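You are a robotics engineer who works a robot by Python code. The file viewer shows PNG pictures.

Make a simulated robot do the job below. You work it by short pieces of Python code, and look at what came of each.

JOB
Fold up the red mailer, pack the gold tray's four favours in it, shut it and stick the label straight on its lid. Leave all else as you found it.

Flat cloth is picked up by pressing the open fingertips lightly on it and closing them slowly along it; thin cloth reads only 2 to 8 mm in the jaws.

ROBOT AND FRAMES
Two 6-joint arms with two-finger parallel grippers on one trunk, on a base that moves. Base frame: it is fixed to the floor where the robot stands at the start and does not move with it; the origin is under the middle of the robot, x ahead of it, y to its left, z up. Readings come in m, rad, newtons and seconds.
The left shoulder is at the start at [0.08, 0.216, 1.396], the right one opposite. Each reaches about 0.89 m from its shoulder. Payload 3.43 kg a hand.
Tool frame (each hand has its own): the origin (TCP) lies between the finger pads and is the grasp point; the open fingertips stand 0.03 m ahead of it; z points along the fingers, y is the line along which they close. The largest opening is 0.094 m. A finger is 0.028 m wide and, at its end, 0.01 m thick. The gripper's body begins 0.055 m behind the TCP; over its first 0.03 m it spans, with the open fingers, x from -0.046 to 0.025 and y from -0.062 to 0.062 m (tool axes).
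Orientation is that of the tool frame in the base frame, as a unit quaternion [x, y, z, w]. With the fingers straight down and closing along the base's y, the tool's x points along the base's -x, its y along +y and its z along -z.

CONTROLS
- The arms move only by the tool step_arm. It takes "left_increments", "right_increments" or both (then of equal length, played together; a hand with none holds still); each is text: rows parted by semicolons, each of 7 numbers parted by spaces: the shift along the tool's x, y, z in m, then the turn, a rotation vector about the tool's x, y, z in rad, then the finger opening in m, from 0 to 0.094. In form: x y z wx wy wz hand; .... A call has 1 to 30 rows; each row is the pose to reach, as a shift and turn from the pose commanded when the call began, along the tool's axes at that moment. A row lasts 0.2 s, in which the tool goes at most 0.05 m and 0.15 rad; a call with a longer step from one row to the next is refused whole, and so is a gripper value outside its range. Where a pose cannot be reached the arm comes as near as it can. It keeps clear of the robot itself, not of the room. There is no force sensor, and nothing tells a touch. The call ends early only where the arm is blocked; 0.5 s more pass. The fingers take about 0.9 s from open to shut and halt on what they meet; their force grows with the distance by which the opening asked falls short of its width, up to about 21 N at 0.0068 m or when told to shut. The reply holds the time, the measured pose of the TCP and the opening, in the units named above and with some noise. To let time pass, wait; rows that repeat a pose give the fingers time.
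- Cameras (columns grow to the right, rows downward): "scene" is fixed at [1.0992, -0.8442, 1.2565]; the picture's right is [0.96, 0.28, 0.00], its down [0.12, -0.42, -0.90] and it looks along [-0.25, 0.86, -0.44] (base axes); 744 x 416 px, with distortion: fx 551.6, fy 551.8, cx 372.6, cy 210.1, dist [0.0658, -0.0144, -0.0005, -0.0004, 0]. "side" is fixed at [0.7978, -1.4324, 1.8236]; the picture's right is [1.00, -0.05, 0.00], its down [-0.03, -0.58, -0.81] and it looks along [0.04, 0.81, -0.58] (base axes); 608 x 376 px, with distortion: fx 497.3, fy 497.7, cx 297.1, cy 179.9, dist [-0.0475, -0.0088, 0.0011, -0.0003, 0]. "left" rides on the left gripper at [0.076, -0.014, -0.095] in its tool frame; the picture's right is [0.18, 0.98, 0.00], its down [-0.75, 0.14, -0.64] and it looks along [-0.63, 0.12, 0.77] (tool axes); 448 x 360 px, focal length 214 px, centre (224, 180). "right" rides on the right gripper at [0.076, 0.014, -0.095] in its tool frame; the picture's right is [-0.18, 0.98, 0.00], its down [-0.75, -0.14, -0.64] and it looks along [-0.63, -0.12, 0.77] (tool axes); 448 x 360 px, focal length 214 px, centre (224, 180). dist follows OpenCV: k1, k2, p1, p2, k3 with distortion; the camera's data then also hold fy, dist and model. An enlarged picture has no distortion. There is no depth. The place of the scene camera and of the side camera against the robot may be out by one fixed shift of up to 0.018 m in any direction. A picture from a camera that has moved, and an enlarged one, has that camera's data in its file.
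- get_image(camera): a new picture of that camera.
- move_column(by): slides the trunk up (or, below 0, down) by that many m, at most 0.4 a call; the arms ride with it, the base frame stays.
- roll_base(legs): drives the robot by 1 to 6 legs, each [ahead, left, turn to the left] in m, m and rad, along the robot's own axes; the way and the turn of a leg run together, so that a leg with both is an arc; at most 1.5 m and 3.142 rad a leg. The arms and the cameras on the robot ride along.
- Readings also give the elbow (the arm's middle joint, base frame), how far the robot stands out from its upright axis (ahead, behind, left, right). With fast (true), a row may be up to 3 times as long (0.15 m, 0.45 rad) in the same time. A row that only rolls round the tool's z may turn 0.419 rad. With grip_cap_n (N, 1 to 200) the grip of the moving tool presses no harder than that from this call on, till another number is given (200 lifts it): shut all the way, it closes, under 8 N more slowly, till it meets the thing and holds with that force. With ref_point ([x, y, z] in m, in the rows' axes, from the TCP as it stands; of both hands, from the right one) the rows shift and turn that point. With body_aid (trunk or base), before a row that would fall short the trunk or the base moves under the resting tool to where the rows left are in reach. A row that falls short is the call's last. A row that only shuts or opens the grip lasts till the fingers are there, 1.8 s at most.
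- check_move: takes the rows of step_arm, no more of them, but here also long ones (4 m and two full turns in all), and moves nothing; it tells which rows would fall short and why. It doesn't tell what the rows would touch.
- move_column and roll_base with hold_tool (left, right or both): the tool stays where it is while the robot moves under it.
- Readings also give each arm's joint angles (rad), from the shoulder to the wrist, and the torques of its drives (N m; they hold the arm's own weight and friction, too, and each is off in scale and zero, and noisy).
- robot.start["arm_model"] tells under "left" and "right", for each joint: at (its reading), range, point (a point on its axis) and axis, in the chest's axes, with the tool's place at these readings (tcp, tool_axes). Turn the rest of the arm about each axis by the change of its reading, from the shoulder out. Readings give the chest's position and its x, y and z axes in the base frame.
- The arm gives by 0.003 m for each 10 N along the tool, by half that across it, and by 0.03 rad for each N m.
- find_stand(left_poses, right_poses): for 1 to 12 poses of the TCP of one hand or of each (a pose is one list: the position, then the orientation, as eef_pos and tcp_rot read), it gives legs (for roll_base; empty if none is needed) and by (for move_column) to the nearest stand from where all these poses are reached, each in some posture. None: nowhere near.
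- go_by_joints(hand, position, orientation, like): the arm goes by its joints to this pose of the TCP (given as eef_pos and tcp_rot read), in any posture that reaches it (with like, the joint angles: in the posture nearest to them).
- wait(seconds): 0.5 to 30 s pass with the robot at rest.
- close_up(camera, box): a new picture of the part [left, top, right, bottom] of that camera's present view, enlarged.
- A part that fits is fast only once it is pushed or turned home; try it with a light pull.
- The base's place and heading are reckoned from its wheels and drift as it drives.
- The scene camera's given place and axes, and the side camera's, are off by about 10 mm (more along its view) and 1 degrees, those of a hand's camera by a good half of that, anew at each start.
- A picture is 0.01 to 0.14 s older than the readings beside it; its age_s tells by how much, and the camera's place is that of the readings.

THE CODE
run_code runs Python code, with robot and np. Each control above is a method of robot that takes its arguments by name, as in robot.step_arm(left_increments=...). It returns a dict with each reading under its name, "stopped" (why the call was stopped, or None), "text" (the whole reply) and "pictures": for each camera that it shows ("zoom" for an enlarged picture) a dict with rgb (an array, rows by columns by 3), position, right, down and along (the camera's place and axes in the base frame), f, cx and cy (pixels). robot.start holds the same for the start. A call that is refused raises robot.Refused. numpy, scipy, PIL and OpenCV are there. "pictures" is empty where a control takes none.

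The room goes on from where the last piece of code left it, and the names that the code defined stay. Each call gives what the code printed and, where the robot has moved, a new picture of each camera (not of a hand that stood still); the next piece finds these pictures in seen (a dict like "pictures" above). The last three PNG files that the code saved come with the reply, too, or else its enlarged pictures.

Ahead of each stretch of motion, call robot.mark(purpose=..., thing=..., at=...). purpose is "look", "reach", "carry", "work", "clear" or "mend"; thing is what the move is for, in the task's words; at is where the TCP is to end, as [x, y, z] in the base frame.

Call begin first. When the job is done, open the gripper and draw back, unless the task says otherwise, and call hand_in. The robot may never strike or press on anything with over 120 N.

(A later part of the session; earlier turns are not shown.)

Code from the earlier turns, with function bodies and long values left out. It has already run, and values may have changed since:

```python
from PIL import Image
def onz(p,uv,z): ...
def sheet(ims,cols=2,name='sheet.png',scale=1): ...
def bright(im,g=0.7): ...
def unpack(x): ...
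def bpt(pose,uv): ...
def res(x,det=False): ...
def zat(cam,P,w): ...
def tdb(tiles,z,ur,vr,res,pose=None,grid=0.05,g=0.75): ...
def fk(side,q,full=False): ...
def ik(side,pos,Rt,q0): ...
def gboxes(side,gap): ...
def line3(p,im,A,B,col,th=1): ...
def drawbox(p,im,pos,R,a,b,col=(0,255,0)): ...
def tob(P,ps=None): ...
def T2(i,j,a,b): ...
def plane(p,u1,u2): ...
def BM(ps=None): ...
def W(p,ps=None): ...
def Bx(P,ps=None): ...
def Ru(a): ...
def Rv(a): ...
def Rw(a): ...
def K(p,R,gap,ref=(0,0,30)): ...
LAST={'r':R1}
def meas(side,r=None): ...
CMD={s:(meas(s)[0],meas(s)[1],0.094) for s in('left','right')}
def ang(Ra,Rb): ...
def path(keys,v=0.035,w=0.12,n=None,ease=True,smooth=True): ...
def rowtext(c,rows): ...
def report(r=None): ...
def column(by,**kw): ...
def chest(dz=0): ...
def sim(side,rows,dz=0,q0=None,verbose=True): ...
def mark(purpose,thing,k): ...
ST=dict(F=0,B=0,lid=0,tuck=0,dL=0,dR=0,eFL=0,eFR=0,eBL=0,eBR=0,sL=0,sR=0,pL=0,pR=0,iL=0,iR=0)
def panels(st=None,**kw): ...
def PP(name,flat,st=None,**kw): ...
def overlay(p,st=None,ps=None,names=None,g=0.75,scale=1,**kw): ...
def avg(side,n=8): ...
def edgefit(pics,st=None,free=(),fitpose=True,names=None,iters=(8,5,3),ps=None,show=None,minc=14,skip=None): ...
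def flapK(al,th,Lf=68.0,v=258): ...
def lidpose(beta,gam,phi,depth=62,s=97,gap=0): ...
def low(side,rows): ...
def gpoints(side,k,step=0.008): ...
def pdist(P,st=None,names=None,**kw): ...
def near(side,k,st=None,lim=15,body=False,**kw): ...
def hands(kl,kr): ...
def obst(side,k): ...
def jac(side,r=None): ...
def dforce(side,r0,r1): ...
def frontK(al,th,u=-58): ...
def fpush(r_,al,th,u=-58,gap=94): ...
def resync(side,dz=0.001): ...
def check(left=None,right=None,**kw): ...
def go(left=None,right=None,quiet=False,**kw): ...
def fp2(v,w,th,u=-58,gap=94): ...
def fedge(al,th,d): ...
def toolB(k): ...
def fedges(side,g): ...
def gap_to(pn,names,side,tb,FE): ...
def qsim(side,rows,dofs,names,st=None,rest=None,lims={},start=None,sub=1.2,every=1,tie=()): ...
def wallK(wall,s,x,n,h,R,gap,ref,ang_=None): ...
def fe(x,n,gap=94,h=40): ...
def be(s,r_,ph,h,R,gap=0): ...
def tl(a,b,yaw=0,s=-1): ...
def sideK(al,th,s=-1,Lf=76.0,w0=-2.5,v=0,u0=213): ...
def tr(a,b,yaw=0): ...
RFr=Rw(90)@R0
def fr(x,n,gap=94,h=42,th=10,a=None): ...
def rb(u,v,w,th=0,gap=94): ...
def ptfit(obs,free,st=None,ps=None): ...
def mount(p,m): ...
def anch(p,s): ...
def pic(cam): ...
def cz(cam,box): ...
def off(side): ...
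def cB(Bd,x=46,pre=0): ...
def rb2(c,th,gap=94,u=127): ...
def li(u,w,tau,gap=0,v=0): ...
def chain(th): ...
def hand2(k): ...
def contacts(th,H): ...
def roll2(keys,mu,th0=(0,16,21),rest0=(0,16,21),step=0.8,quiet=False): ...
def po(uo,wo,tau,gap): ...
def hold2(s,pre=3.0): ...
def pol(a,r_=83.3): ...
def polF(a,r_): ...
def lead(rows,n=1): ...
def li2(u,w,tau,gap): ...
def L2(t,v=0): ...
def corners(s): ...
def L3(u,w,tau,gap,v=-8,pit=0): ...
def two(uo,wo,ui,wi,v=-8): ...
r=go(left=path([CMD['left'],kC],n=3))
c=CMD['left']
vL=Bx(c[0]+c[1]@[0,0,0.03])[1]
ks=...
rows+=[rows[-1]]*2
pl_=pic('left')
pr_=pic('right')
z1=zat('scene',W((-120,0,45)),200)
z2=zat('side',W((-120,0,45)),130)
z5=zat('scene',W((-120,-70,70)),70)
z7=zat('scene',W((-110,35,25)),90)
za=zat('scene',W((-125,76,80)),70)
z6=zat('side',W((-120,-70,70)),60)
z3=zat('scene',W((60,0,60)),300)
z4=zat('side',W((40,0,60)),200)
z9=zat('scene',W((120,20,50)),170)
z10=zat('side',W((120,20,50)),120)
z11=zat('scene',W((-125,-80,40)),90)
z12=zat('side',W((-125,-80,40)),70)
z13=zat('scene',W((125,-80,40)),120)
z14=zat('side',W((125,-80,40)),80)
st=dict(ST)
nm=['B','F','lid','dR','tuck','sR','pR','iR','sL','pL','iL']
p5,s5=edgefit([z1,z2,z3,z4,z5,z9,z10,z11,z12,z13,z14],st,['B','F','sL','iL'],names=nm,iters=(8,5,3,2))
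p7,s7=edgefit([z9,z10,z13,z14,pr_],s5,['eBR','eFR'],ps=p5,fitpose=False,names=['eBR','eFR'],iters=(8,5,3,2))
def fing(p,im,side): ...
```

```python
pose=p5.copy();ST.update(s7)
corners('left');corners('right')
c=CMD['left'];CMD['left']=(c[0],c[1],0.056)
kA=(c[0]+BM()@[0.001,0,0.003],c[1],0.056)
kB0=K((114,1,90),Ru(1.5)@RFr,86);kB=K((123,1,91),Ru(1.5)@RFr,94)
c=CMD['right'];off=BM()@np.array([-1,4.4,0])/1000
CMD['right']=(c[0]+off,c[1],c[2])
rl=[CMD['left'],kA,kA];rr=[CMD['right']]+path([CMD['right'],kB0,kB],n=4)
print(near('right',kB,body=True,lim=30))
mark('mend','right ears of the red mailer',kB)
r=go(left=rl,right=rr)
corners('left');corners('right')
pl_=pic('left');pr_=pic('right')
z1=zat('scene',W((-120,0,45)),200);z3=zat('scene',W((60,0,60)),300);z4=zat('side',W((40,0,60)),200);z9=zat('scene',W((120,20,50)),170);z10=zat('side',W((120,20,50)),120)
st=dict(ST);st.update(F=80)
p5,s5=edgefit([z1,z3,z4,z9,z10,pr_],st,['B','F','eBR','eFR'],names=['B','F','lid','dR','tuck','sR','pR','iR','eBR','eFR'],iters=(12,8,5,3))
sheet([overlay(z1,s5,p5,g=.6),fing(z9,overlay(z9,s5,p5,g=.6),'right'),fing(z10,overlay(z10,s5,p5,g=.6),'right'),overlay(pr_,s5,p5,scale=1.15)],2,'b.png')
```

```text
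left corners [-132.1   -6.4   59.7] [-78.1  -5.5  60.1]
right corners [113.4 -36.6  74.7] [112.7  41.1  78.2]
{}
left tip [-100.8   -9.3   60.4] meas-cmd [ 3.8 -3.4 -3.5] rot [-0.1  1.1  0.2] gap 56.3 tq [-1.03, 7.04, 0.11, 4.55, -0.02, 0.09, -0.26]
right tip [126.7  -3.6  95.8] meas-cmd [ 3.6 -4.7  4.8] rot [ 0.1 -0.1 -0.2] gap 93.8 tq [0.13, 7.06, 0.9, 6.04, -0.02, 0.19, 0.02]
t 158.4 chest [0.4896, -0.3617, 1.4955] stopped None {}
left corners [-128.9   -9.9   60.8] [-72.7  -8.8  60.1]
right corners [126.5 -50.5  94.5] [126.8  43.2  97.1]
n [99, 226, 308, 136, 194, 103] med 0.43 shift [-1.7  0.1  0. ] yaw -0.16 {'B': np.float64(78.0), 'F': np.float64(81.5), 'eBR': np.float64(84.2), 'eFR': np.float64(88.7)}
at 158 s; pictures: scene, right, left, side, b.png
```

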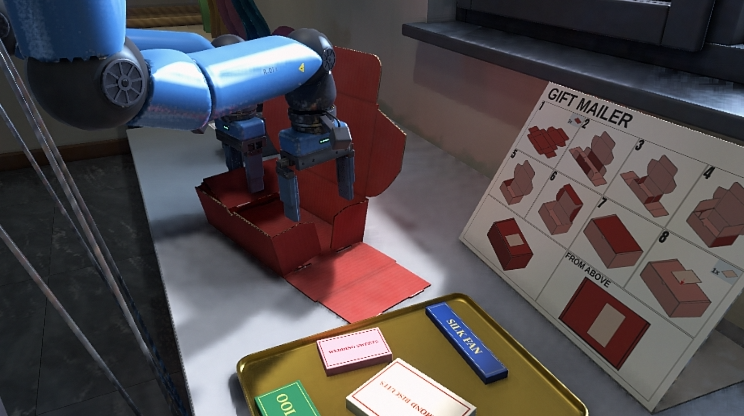

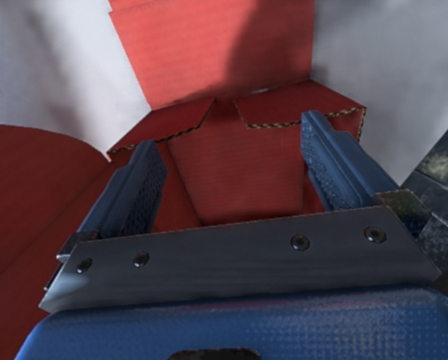

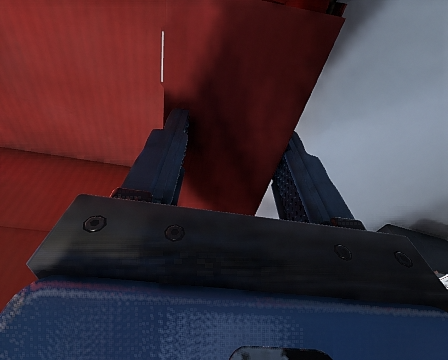

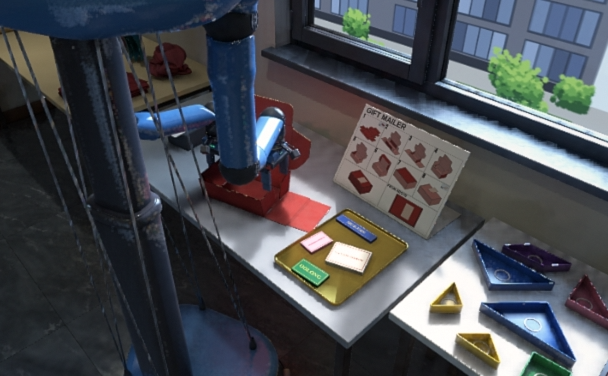

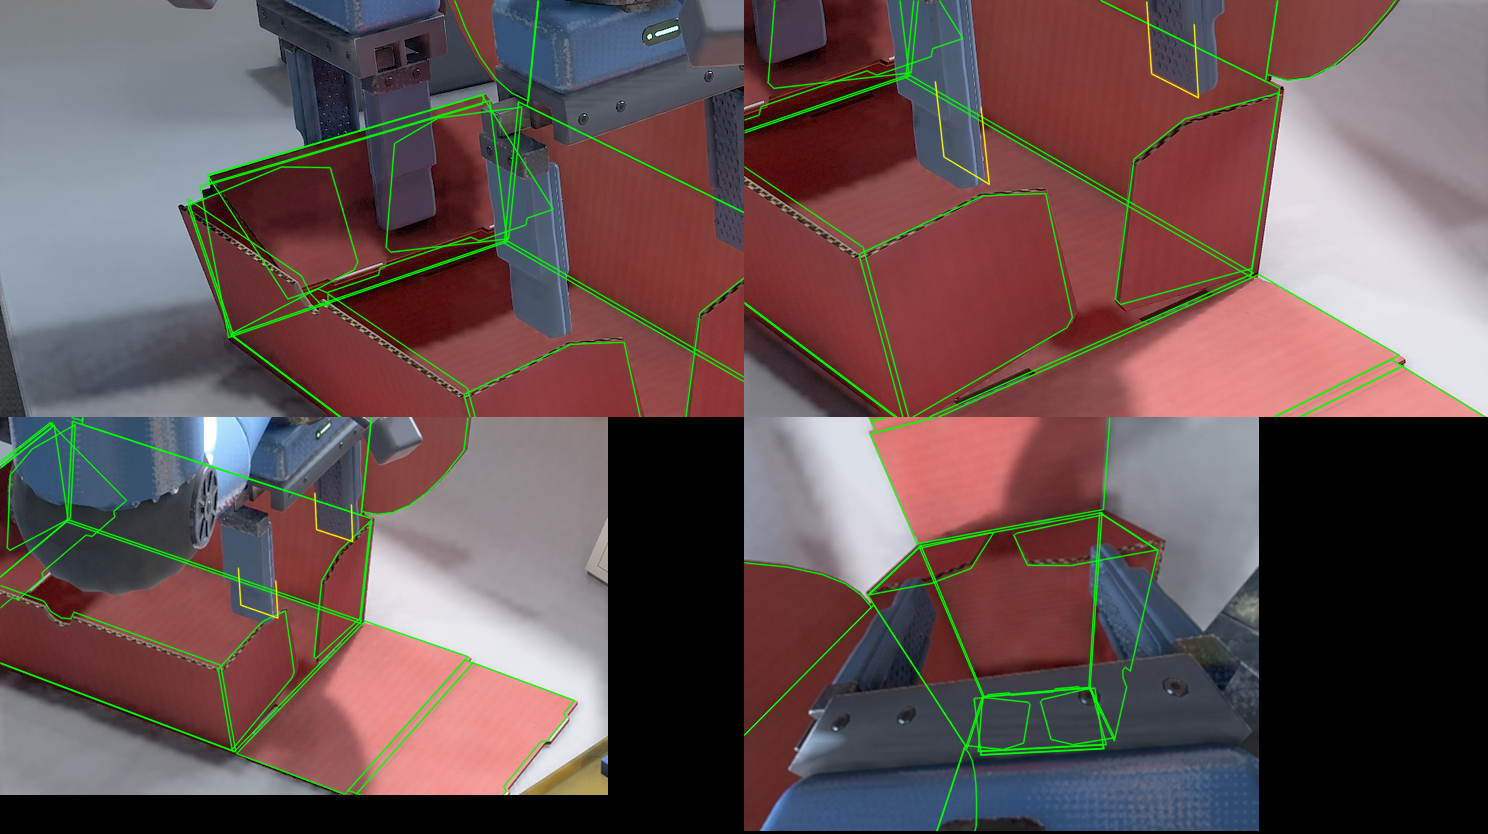

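```python
pose=p5.copy();ST.update(s5)
resync('left',0);resync('right',0);rF=LAST['r']
Rr=Ru(1.3)@RFr
ks=[K((126,1,88),Rr,93),K((126,1,82),Rr,93),K((125,1,77),Rr,81),K((124,1,72.5),Rr,68)]
rows=lead(path([CMD['right']]+ks[:2],n=3)+path(ks[1:],n=4))
mark('mend','front and back walls of the red mailer',ks[-1])
r=go(right=rows)
corners('left');corners('right');print(dforce('right',rF,r),dforce('left',rF,r))
def look_left():
    global pl_,pr_,z1,z2,z3,z4,z5,z9,z10,za
    pl_=pic('left');pr_=pic('right')
    z1=zat('scene',W((-120,0,45)),200);z2=zat('side',W((-120,0,45)),130);z3=zat('scene',W((60,0,60)),300);z4=zat('side',W((40,0,60)),200);z9=zat('scene',W((120,20,50)),170);z10=zat('side',W((120,20,50)),120);z5=zat('scene',W((-120,-70,70)),70);za=zat('scene',W((-125,76,80)),70)
look_left()
st=dict(ST);st.update(F=89,B=87,pL=45,iL=80)
p5,s5=edgefit([z1,z2,z3,z4,z5,z9,z10,pr_,pl_],st,['B','F','eBR','eFR','sL','iL'],names=['B','F','lid','dR','tuck','sR','pR','iR','eBR','eFR','sL','iL'],iters=(8,5,3))
sheet([bright(z1['rgb'],.6),fing(z9,overlay(z9,s5,p5,g=.6),'right'),bright(z5['rgb'],.5),bright(za['rgb'],.5)],2,'b.png')
```

```text
left tip [-100.    -9.8   60.7] meas-cmd [-1.  -0.1  0.3] rot [ 0.1 -0.1 -0.1] gap 56.3 tq [-1.39, 6.79, 0.05, 4.24, 0.07, -0.12, -0.25]
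right tip [123.    2.9  79.3] meas-cmd [-1.   1.7  6.8] rot [ 0.4  0.  -0.1] gap 66.8 tq [-0.69, 2.49, 0.97, 1.82, 0.38, 0.14, 0.11]
t 160.1 chest [0.4887, -0.3634, 1.4959] stopped None {}
left corners [-128.2  -10.4   61. ] [-71.9  -9.2  60.4]
right corners [123.  -30.5  78.3] [123.   36.3  80.3]
[ -1.8  -0.6 -13.4] [ 0.3 -0.9  0. ]
n [159, 147, 239, 282, 57, 129, 172, 114, 61] med 0.43 shift [-0.2 -0.2  0. ] yaw 0.12 {'B': np.float64(82.4), 'F': np.float64(86.8), 'eBR': np.float64(85.6), 'eFR': np.float64(90.8), 'sL': np.float64(88.1), 'iL': np.float64(73.2)}
at 160 s; pictures: scene, right, side, b.png
```

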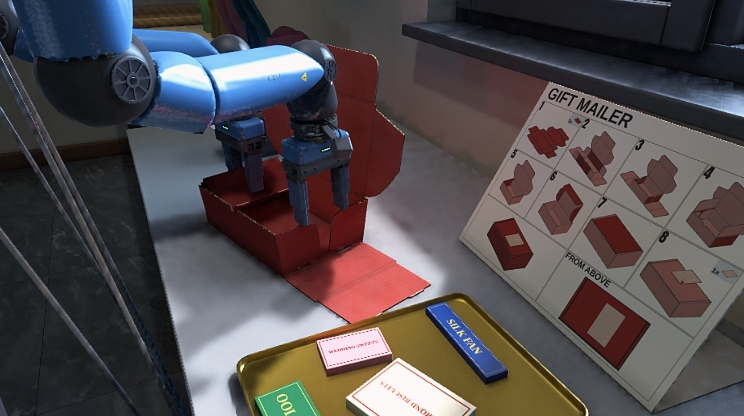

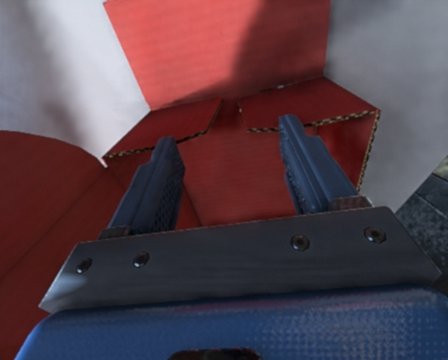

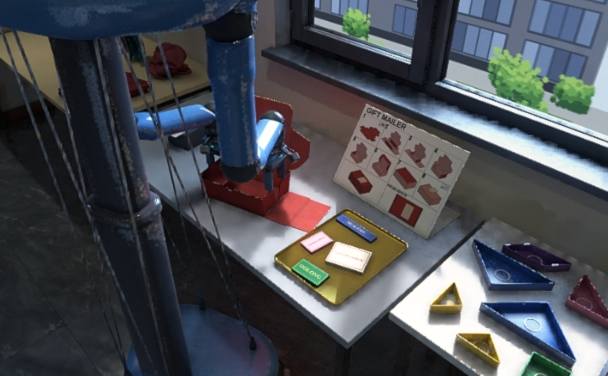

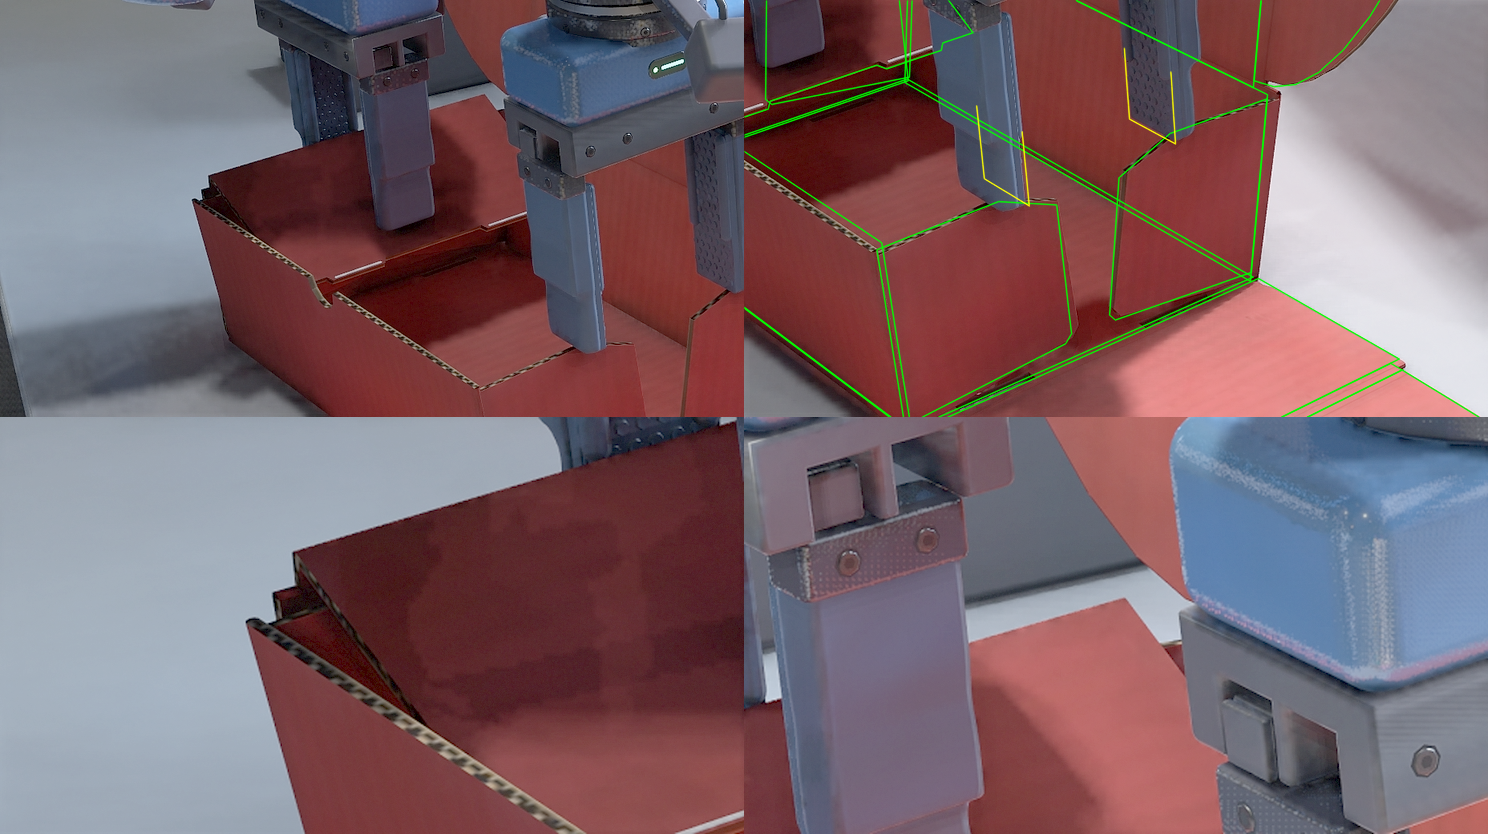

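```python
pose=p5.copy()
c=CMD['left'];vL=Bx(c[0]+c[1]@[0,0,0.03])[1];oL=np.array([-1,0.3])
kA=two(-127.7,68,-71,77.5,vL)
c=CMD['right'];kB=(c[0]+BM()@[0,-0.0026,-0.0025],c[1],0.0555)
rl=path([CMD['left'],kA],n=3);rr=[c]*3+lead(path([c,kB],n=3))
mark('mend','left inner wall of the red mailer',kA)
r=go(left=rl,right=rr)
corners('left');corners('right');print(dforce('right',rF,r),dforce('left',rF,r))
look_left()
st=dict(ST);st.update(F=89,B=87,sL=89,pL=29,iL=71)
p5,s5=edgefit([z1,z2,z3,z4,z5,z9,z10,pr_,pl_],st,['B','F','eBR','eFR','sL','iL'],names=['B','F','lid','dR','tuck','sR','pR','iR','eBR','eFR','sL','iL'],iters=(8,5,3))
sheet([bright(z1['rgb'],.6),fing(z9,overlay(z9,s5,p5,g=.6),'right'),bright(z5['rgb'],.5),bright(za['rgb'],.5)],2,'b.png')
```

```text
left tip [-99.5  -9.7  72.1] meas-cmd [-1.3 -0.6 -0.3] rot [ 0.4 -0.2  0.2] gap 58.1 tq [-0.97, 6.28, 0.37, 5.0, 0.31, 0.08, -0.31]
right tip [121.8   0.4  76.4] meas-cmd [-2.3  1.8  6.4] rot [ 0.6  0.2 -0.2] gap 54.1 tq [-0.31, -0.24, 0.81, 1.9, 0.21, -0.52, 0.1]
t 162.3 chest [0.4896, -0.3622, 1.4953] stopped None {}
left corners [-128.2   -9.7   67.2] [-70.9  -9.6  77. ]
right corners [121.7 -26.6  75.5] [122.   27.5  77.3]
[  0.   -3.6 -11. ] [ 0.6 -0.7  1.2]
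n [186, 146, 321, 285, 73, 165, 197, 116, 99] med 0.4 shift [0.5 0.1 0. ] yaw -0.01 {'B': np.float64(84.6), 'F': np.float64(88.4), 'eBR': np.float64(87.4), 'eFR': np.float64(91.4), 'sL': np.float64(88.5), 'iL': np.float64(75.4)}
at 162 s; pictures: scene, right, left, side, b.png
```

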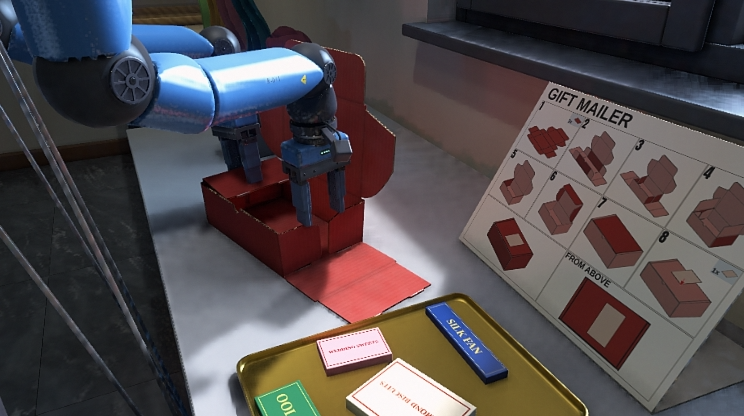

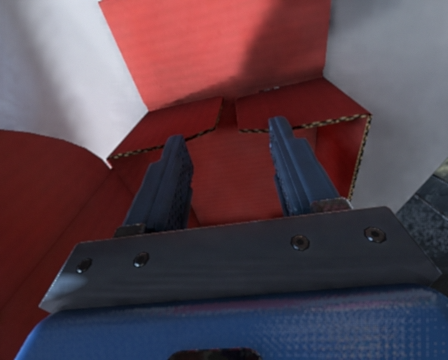

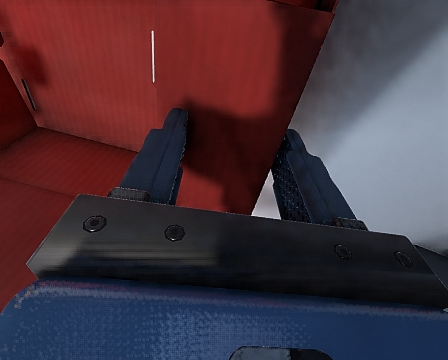

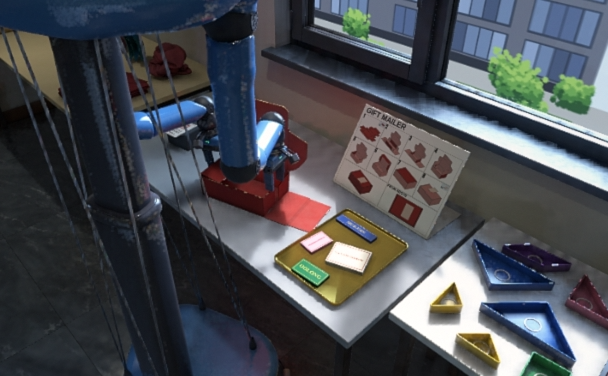

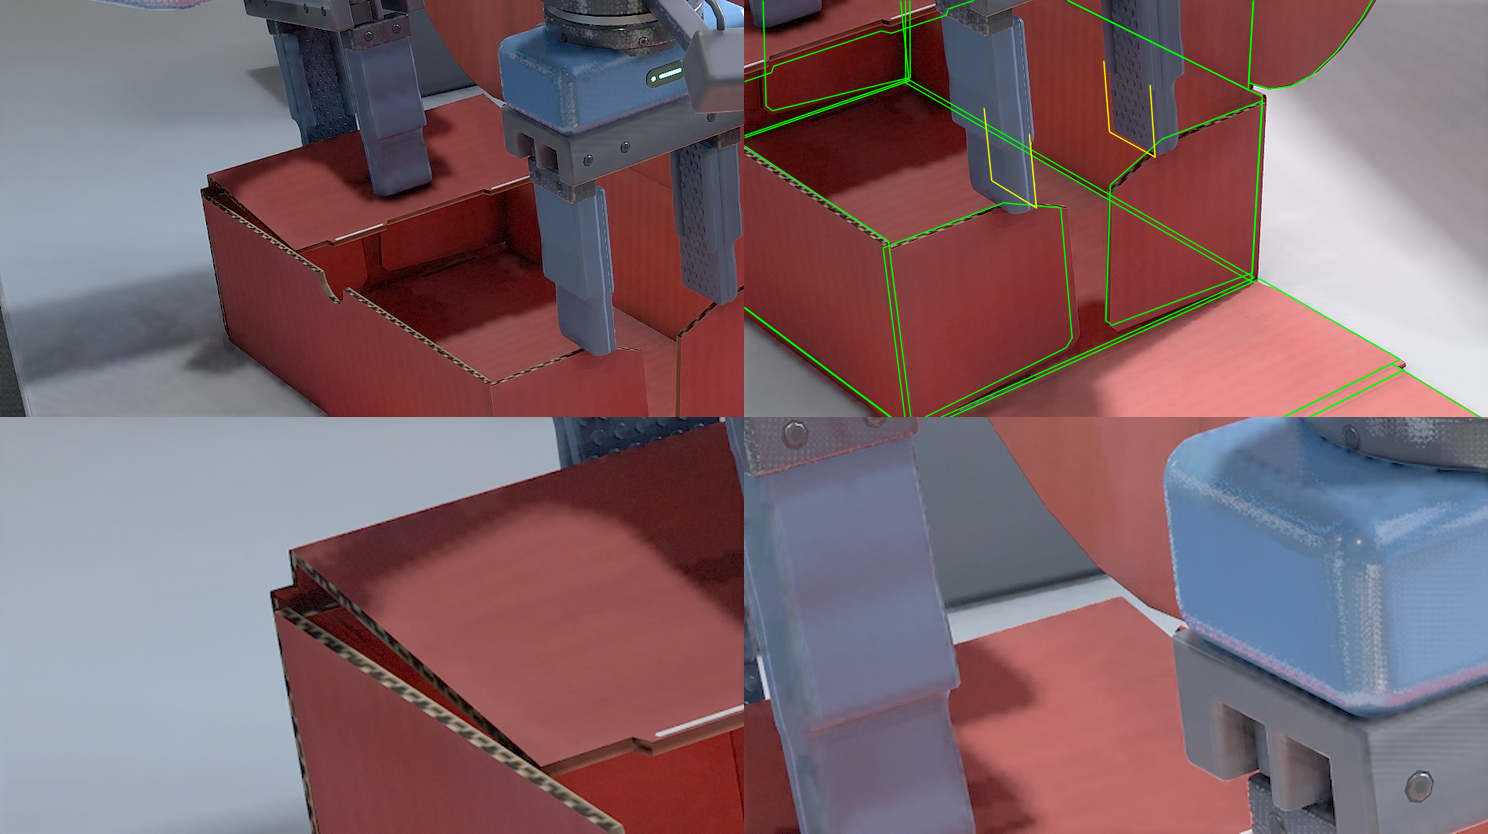

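```python
pose=p5.copy();ST.update(s5)
c=CMD['left'];vL=Bx(c[0]+c[1]@[0,0,0.03])[1];oL=np.array([-1.3,0])
ks=[two(-125.2,68,-68.5,77,vL),two(-124.8,58,-75.5,61.5,vL),two(-124.8,49,-83.5,49,vL),two(-124.8,45.5,-86.5,45.5,vL)]
rl=lead(path([CMD['left'],ks[0]],n=2)+path(ks,n=7))
c=CMD['right'];tip=c[0]+c[1]@[0,0,0.03];Bm=BM()
R2=Bm@Ru(-1.0)@Bm.T@c[1];tip2=tip+Bm@[0.001,-0.002,-0.0008]
kB=(tip2-R2@[0,0,0.03],R2,c[2]-0.004)
rr=path([c,kB],n=2)
mark('work','left inner wall of the red mailer',ks[-1])
r=go(left=rl,right=rr)
corners('left');corners('right');print(dforce('right',rF,r),dforce('left',rF,r))
look_left()
sheet([bright(z1['rgb'],.6),bright(z9['rgb'],.6),bright(z5['rgb'],.5),bright(za['rgb'],.5)],2,'b.png')
```

```text
left tip [-107.3   -9.2   47.9] meas-cmd [-3.   0.2  2.4] rot [ 0.3 -0.   0.3] gap 39.7 tq [-3.75, 6.5, 0.38, 3.74, 1.15, 0.49, -0.24]
right tip [121.   -0.9  75.9] meas-cmd [-3.6  2.7  6.7] rot [ 0.3  0.1 -0.2] gap 50.0 tq [-0.17, 0.77, 0.84, 2.68, -0.02, -0.32, 0.12]
t 164.5 chest [0.4884, -0.3623, 1.4968] stopped None {}
left corners [-127.2   -9.3   47.9] [-87.5  -9.1  47.9]
right corners [120.9 -25.9  75.6] [121.1  24.1  76.2]
[ 0.6 -2.8 -9.3] [ 6.3 -0.3 -4.5]
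at 164 s; pictures: scene, right, left, side, b.png
```

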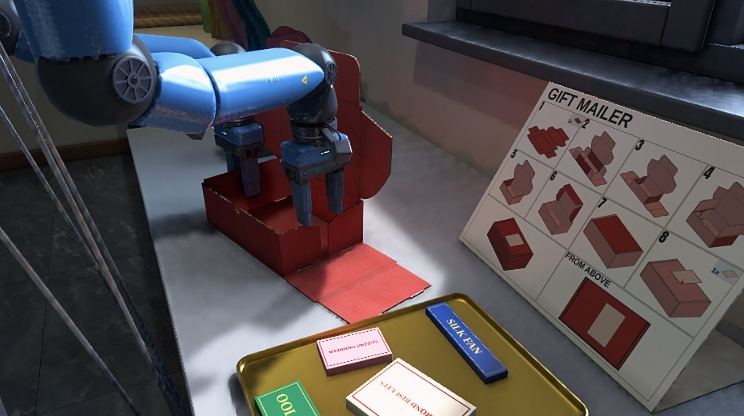

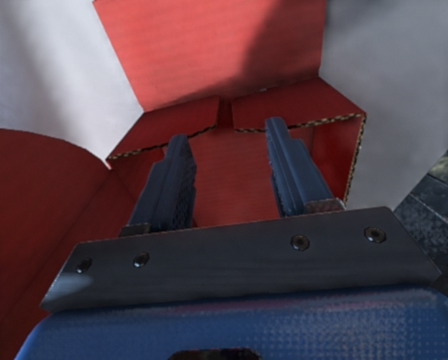

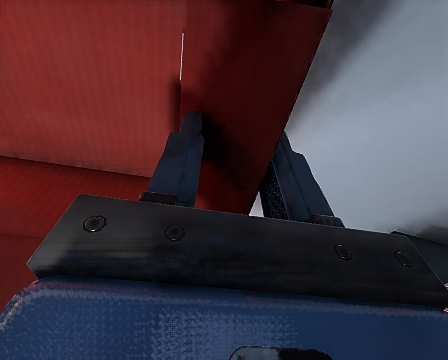

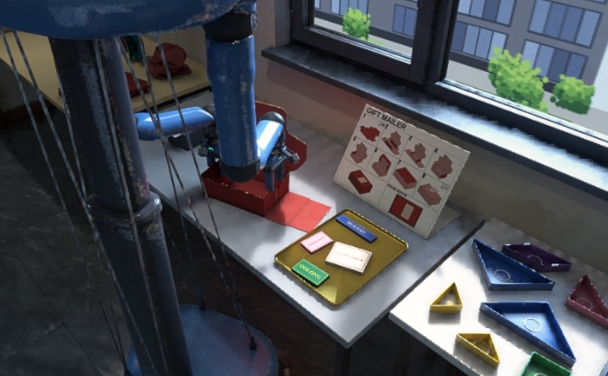

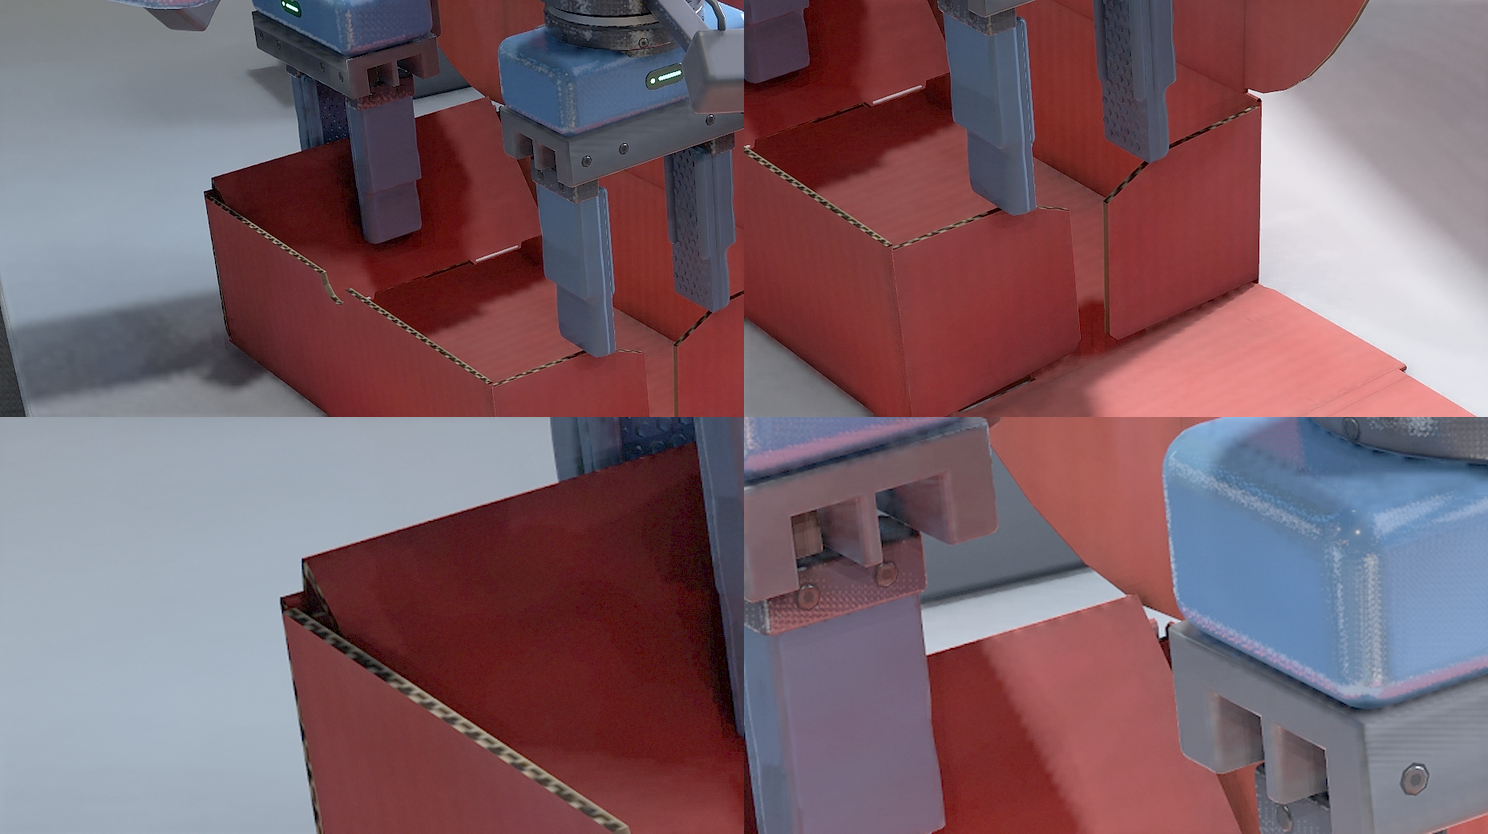

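```python
ks=[two(-126,41,-93.3,41,vL),two(-126.5,32,-103,32,vL),two(-126.7,27.5,-112,27.5,vL),two(-127,26,-117.5,26,vL)]
rows=lead(path([CMD['left']]+ks,n=8));rows[-2]=(rows[-2][0],rows[-2][1],0.006);rows[-1]=(rows[-1][0],rows[-1][1],0.0);rows+=[rows[-1]]*2
print([round(k[2]*1000) for k in rows])
mark('work','left inner wall of the red mailer',ks[-1])
r=go(left=rows);print(r['text'][-300:])
corners('left');corners('right');print(dforce('right',rF,r),dforce('left',rF,r))
look_left();z7=zat('scene',W((-115,35,12)),70)
sheet([bright(z1['rgb'],.6),bright(z7['rgb'],.45),bright(z5['rgb'],.5),bright(za['rgb'],.5)],2,'b.png')
```

```text
[32, 28, 24, 20, 16, 12, 6, 0, 0, 0]
left tip [-117.9   -7.4   29. ] meas-cmd [2.8 1.9 3. ] rot [ 0.4 -0.4  0. ] gap 13.6 tq [1.74, 2.49, 0.02, 0.56, -1.88, -0.24, -0.23]
right tip [124.8  -1.7  75. ] meas-cmd [0.2 1.9 5.8] rot [ 0.3  0.1 -0.3] gap 50.5 tq [-0.02, 1.77, 0.89, 3.04, -0.03, -0.13, 0.09]
t 166.5 chest [0.4893, -0.3646, 1.4954] stopped None {}
out the tool's z of: [3.142, -2.618]
trunk travel left (down, up): [-0.828, 0.012]
robot x, y, heading: [0.4902, -0.3602, 1.079]
stands out: [0.446, 0.383, 0.361, 0.328]
chest position: [0.4893, -0.3646, 1.4954]
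chest axes: [[0.4726, 0.8813, 0.0017], [-0.8813, 0.4726, 0.0011], [0.0002, -0.002, 1.0]]
left corners [-124.7   -7.4   29. ] [-111.1   -7.4   29. ]
right corners [124.6 -27.   74.7] [125.   23.5  75.3]
[ 0.5 -1.9 -8.8] [ -8.1   1.  -11.5]
at 168 s; pictures: scene, left, side, b.png
```

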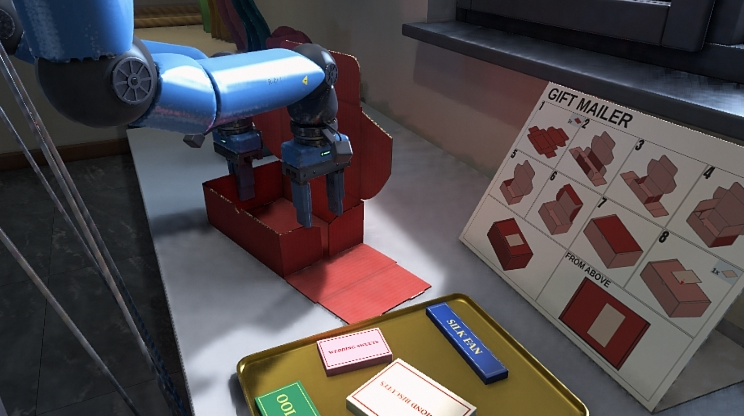

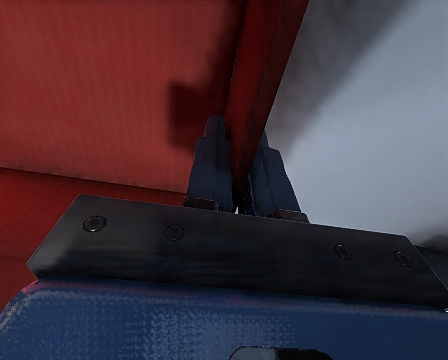

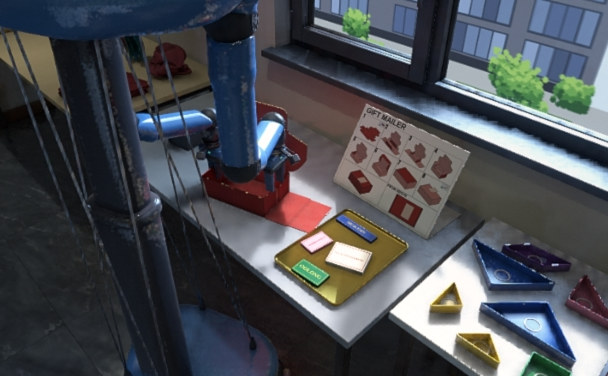

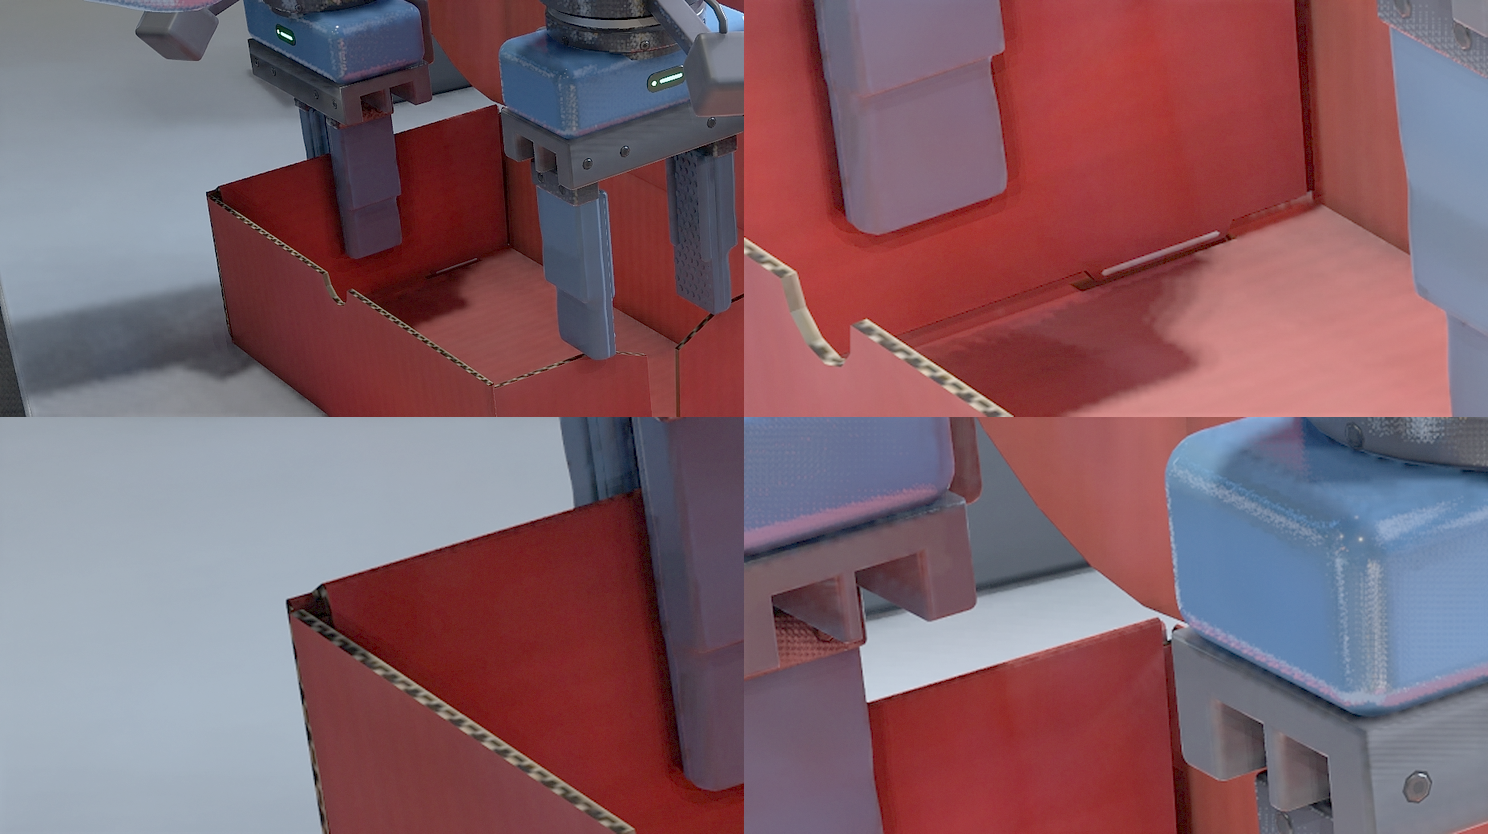

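```python
za=cz('left',[170,0,330,130]);zb=cz('left',[180,90,320,203]);z7=zat('scene',W((-118,43,3)),40);z5=zat('scene',W((-124,-78,80)),36)
st=dict(ST);st.update(F=89,B=88,sL=90,pL=55,iL=120)
p5,s5=edgefit([z1,z2,z3,z4,z9,z10,pr_],st,['B','F'],names=['B','F','lid','dR','tuck','sR','pR','iR','sL'],iters=(5,3))
sheet([bright(za['rgb'],.4),bright(zb['rgb'],.4),bright(z7['rgb'],.5),bright(z5['rgb'],.45),overlay(z7,s5,p5,g=.5),overlay(z5,s5,p5,g=.45)],2,'b.png')
```

```text
n [167, 97, 234, 209, 99, 126, 71] med 0.34 shift [ 1.8 -0.3  0. ] yaw -0.40 {'B': np.float64(88.5), 'F': np.float64(91.3)}
at 168 s; pictures: b.png
```

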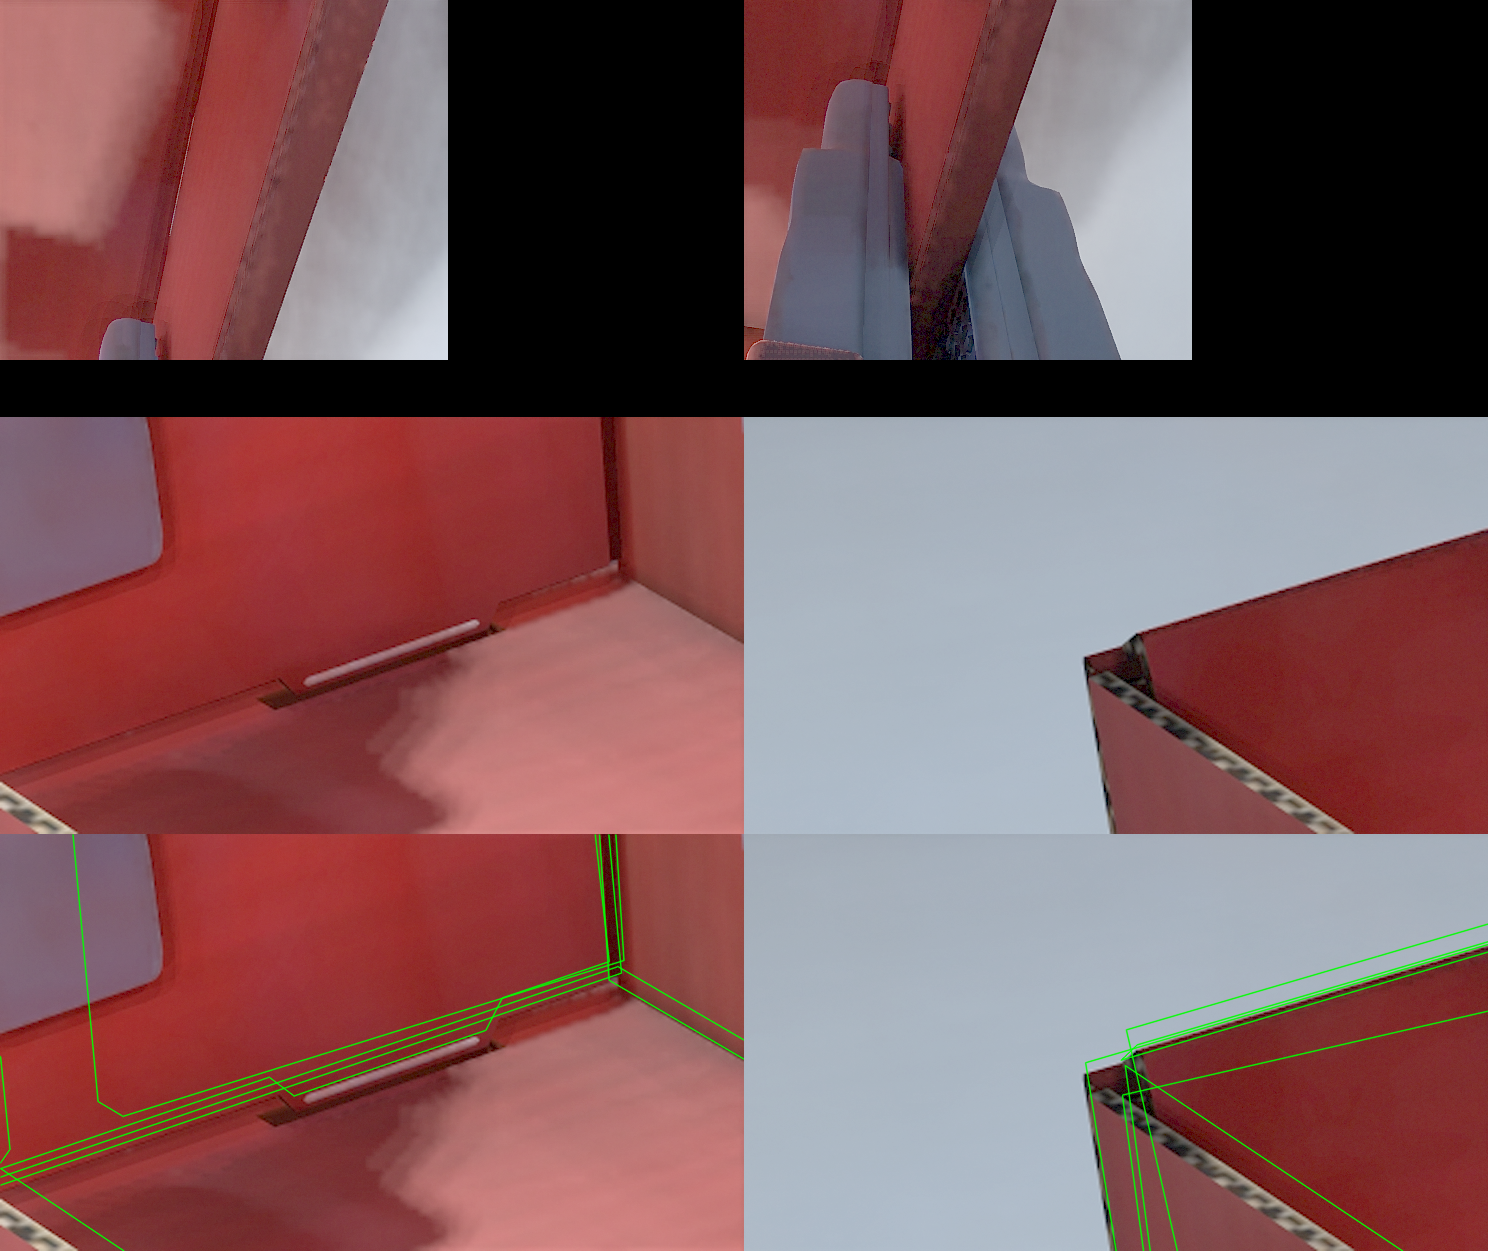

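```python
def bw(p,uv,w,ps=None):
    return Bx(onz(p,uv,0.7627+w/1000),ps).round(1)
for uv,w,n in[((192,125),1.5,'white a'),((171,235),1.5,'white b'),((218,5),3,'lower edge'),((157,315),3,'lower edge'),((312,5),84,'spine in'),((212,355),84,'spine in'),((387,5),82,'spine out'),((264,355),82,'spine out')]:
    print(n,bw(za,uv,w,p5))
for uv,w,n in[((888,95),29,'inner pad'),((744+165-744,265),84,'')][:1]: print(n,bw(zb,(uv[0]-744,uv[1]),w,p5))
m=meas('left');print(Bx(m[0]+m[1]@[0,m[2]/2,0.03],p5),Bx(m[0]+m[1]@[0,-m[2]/2,0.03],p5))
for uv,w,n in[((275,709-417),0,'slot front a'),((504,629-417),0,'slot front b'),((258,699-417),0,'slot rear a'),((625,586-417),0,'floor corner')]: print(n,bw(z7,uv,w,p5))
Image.fromarray(bright(cz('left',[195,20,275,85])['rgb'],0.35)).resize((896,720),Image.BICUBIC).save('a.png')
```

```text
white a [[-113.5  -55.7    1.5]]
white b [[-113.9  -32.5    1.5]]
lower edge [[-113.6  -76.2    3. ]]
lower edge [[-114.5  -12.7    3. ]]
spine in [[-115.4  -77.8   84. ]]
spine in [[-115.5  -43.5   84. ]]
spine out [[-122.4  -79.2   82. ]]
spine out [[-122.5  -43.9   82. ]]
inner pad [[-112.6  -19.9   29. ]]
[-126.4515   -7.9308   28.9567] [-112.8522   -7.8304   29.0464]
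slot front a [[-115.    24.8    0. ]]
slot front b [[-115.4   58.4    0. ]]
slot rear a [[-118.9   24.7    0. ]]
floor corner [[-115.7   76.8    0. ]]
at 168 s; pictures: a.png
```

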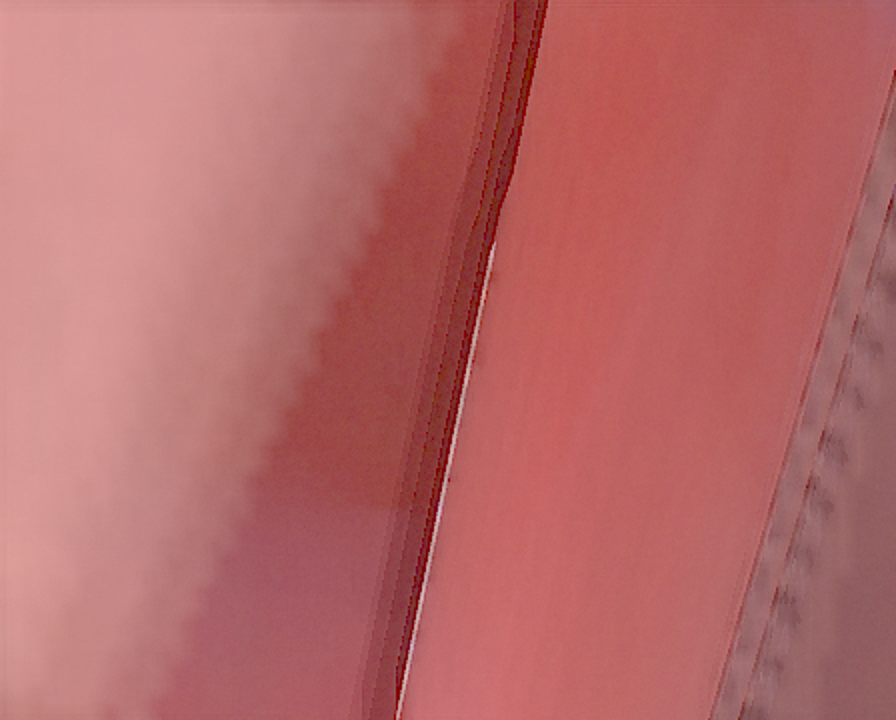

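```python
pose=p5.copy();ST.update(s5);ST.update(F=89.5)
c=CMD['left'];kD=(c[0]+[0,0,-0.009],c[1],0.0)
mark('work','left inner wall of the red mailer',kD)
r=go(left=path([c,kD],n=3)+[kD]);print(r['text'][-200:])
corners('left');print(dforce('left',rF,r))
z7=zat('scene',W((-118,43,3)),40);z5=zat('scene',W((-124,-78,80)),36);za=cz('left',[170,0,330,130]);z1=zat('scene',W((-120,0,45)),200)
sheet([bright(z7['rgb'],.5),bright(z5['rgb'],.45),bright(za['rgb'],.4),bright(z1['rgb'],.6)],2,'b.png')
```

```text
left tip [-121.    -7.1   26.7] meas-cmd [1.7 2.5 9.7] rot [ 0.8  0.1 -0.1] gap 13.0 tq [1.28, -1.15, 0.3, -2.2, -1.04, 0.41, -0.23]
right tip [122.8  -0.5  75. ] meas-cmd [-0.1  1.9  5.8] rot [ 0.4  0.1 -0.2] gap 50.3 tq [-0.22, 0.85, 0.79, 2.9, 0.3, -0.44, 0.08]
t 168.6 chest [0.4901, -0.365, 1.4959] stopped None {}
ing: [0.49, -0.3601, 1.079]
stands out: [0.446, 0.383, 0.361, 0.328]
chest position: [0.4901, -0.365, 1.4959]
chest axes: [[0.4722, 0.8815, 0.0027], [-0.8815, 0.4722, 0.0012], [-0.0003, -0.0029, 1.0]]
left corners [-127.5   -7.1   26.7] [-114.5   -7.    26.7]
[ -4.8   2.8 -24.6]
at 169 s; pictures: scene, side, b.png
```

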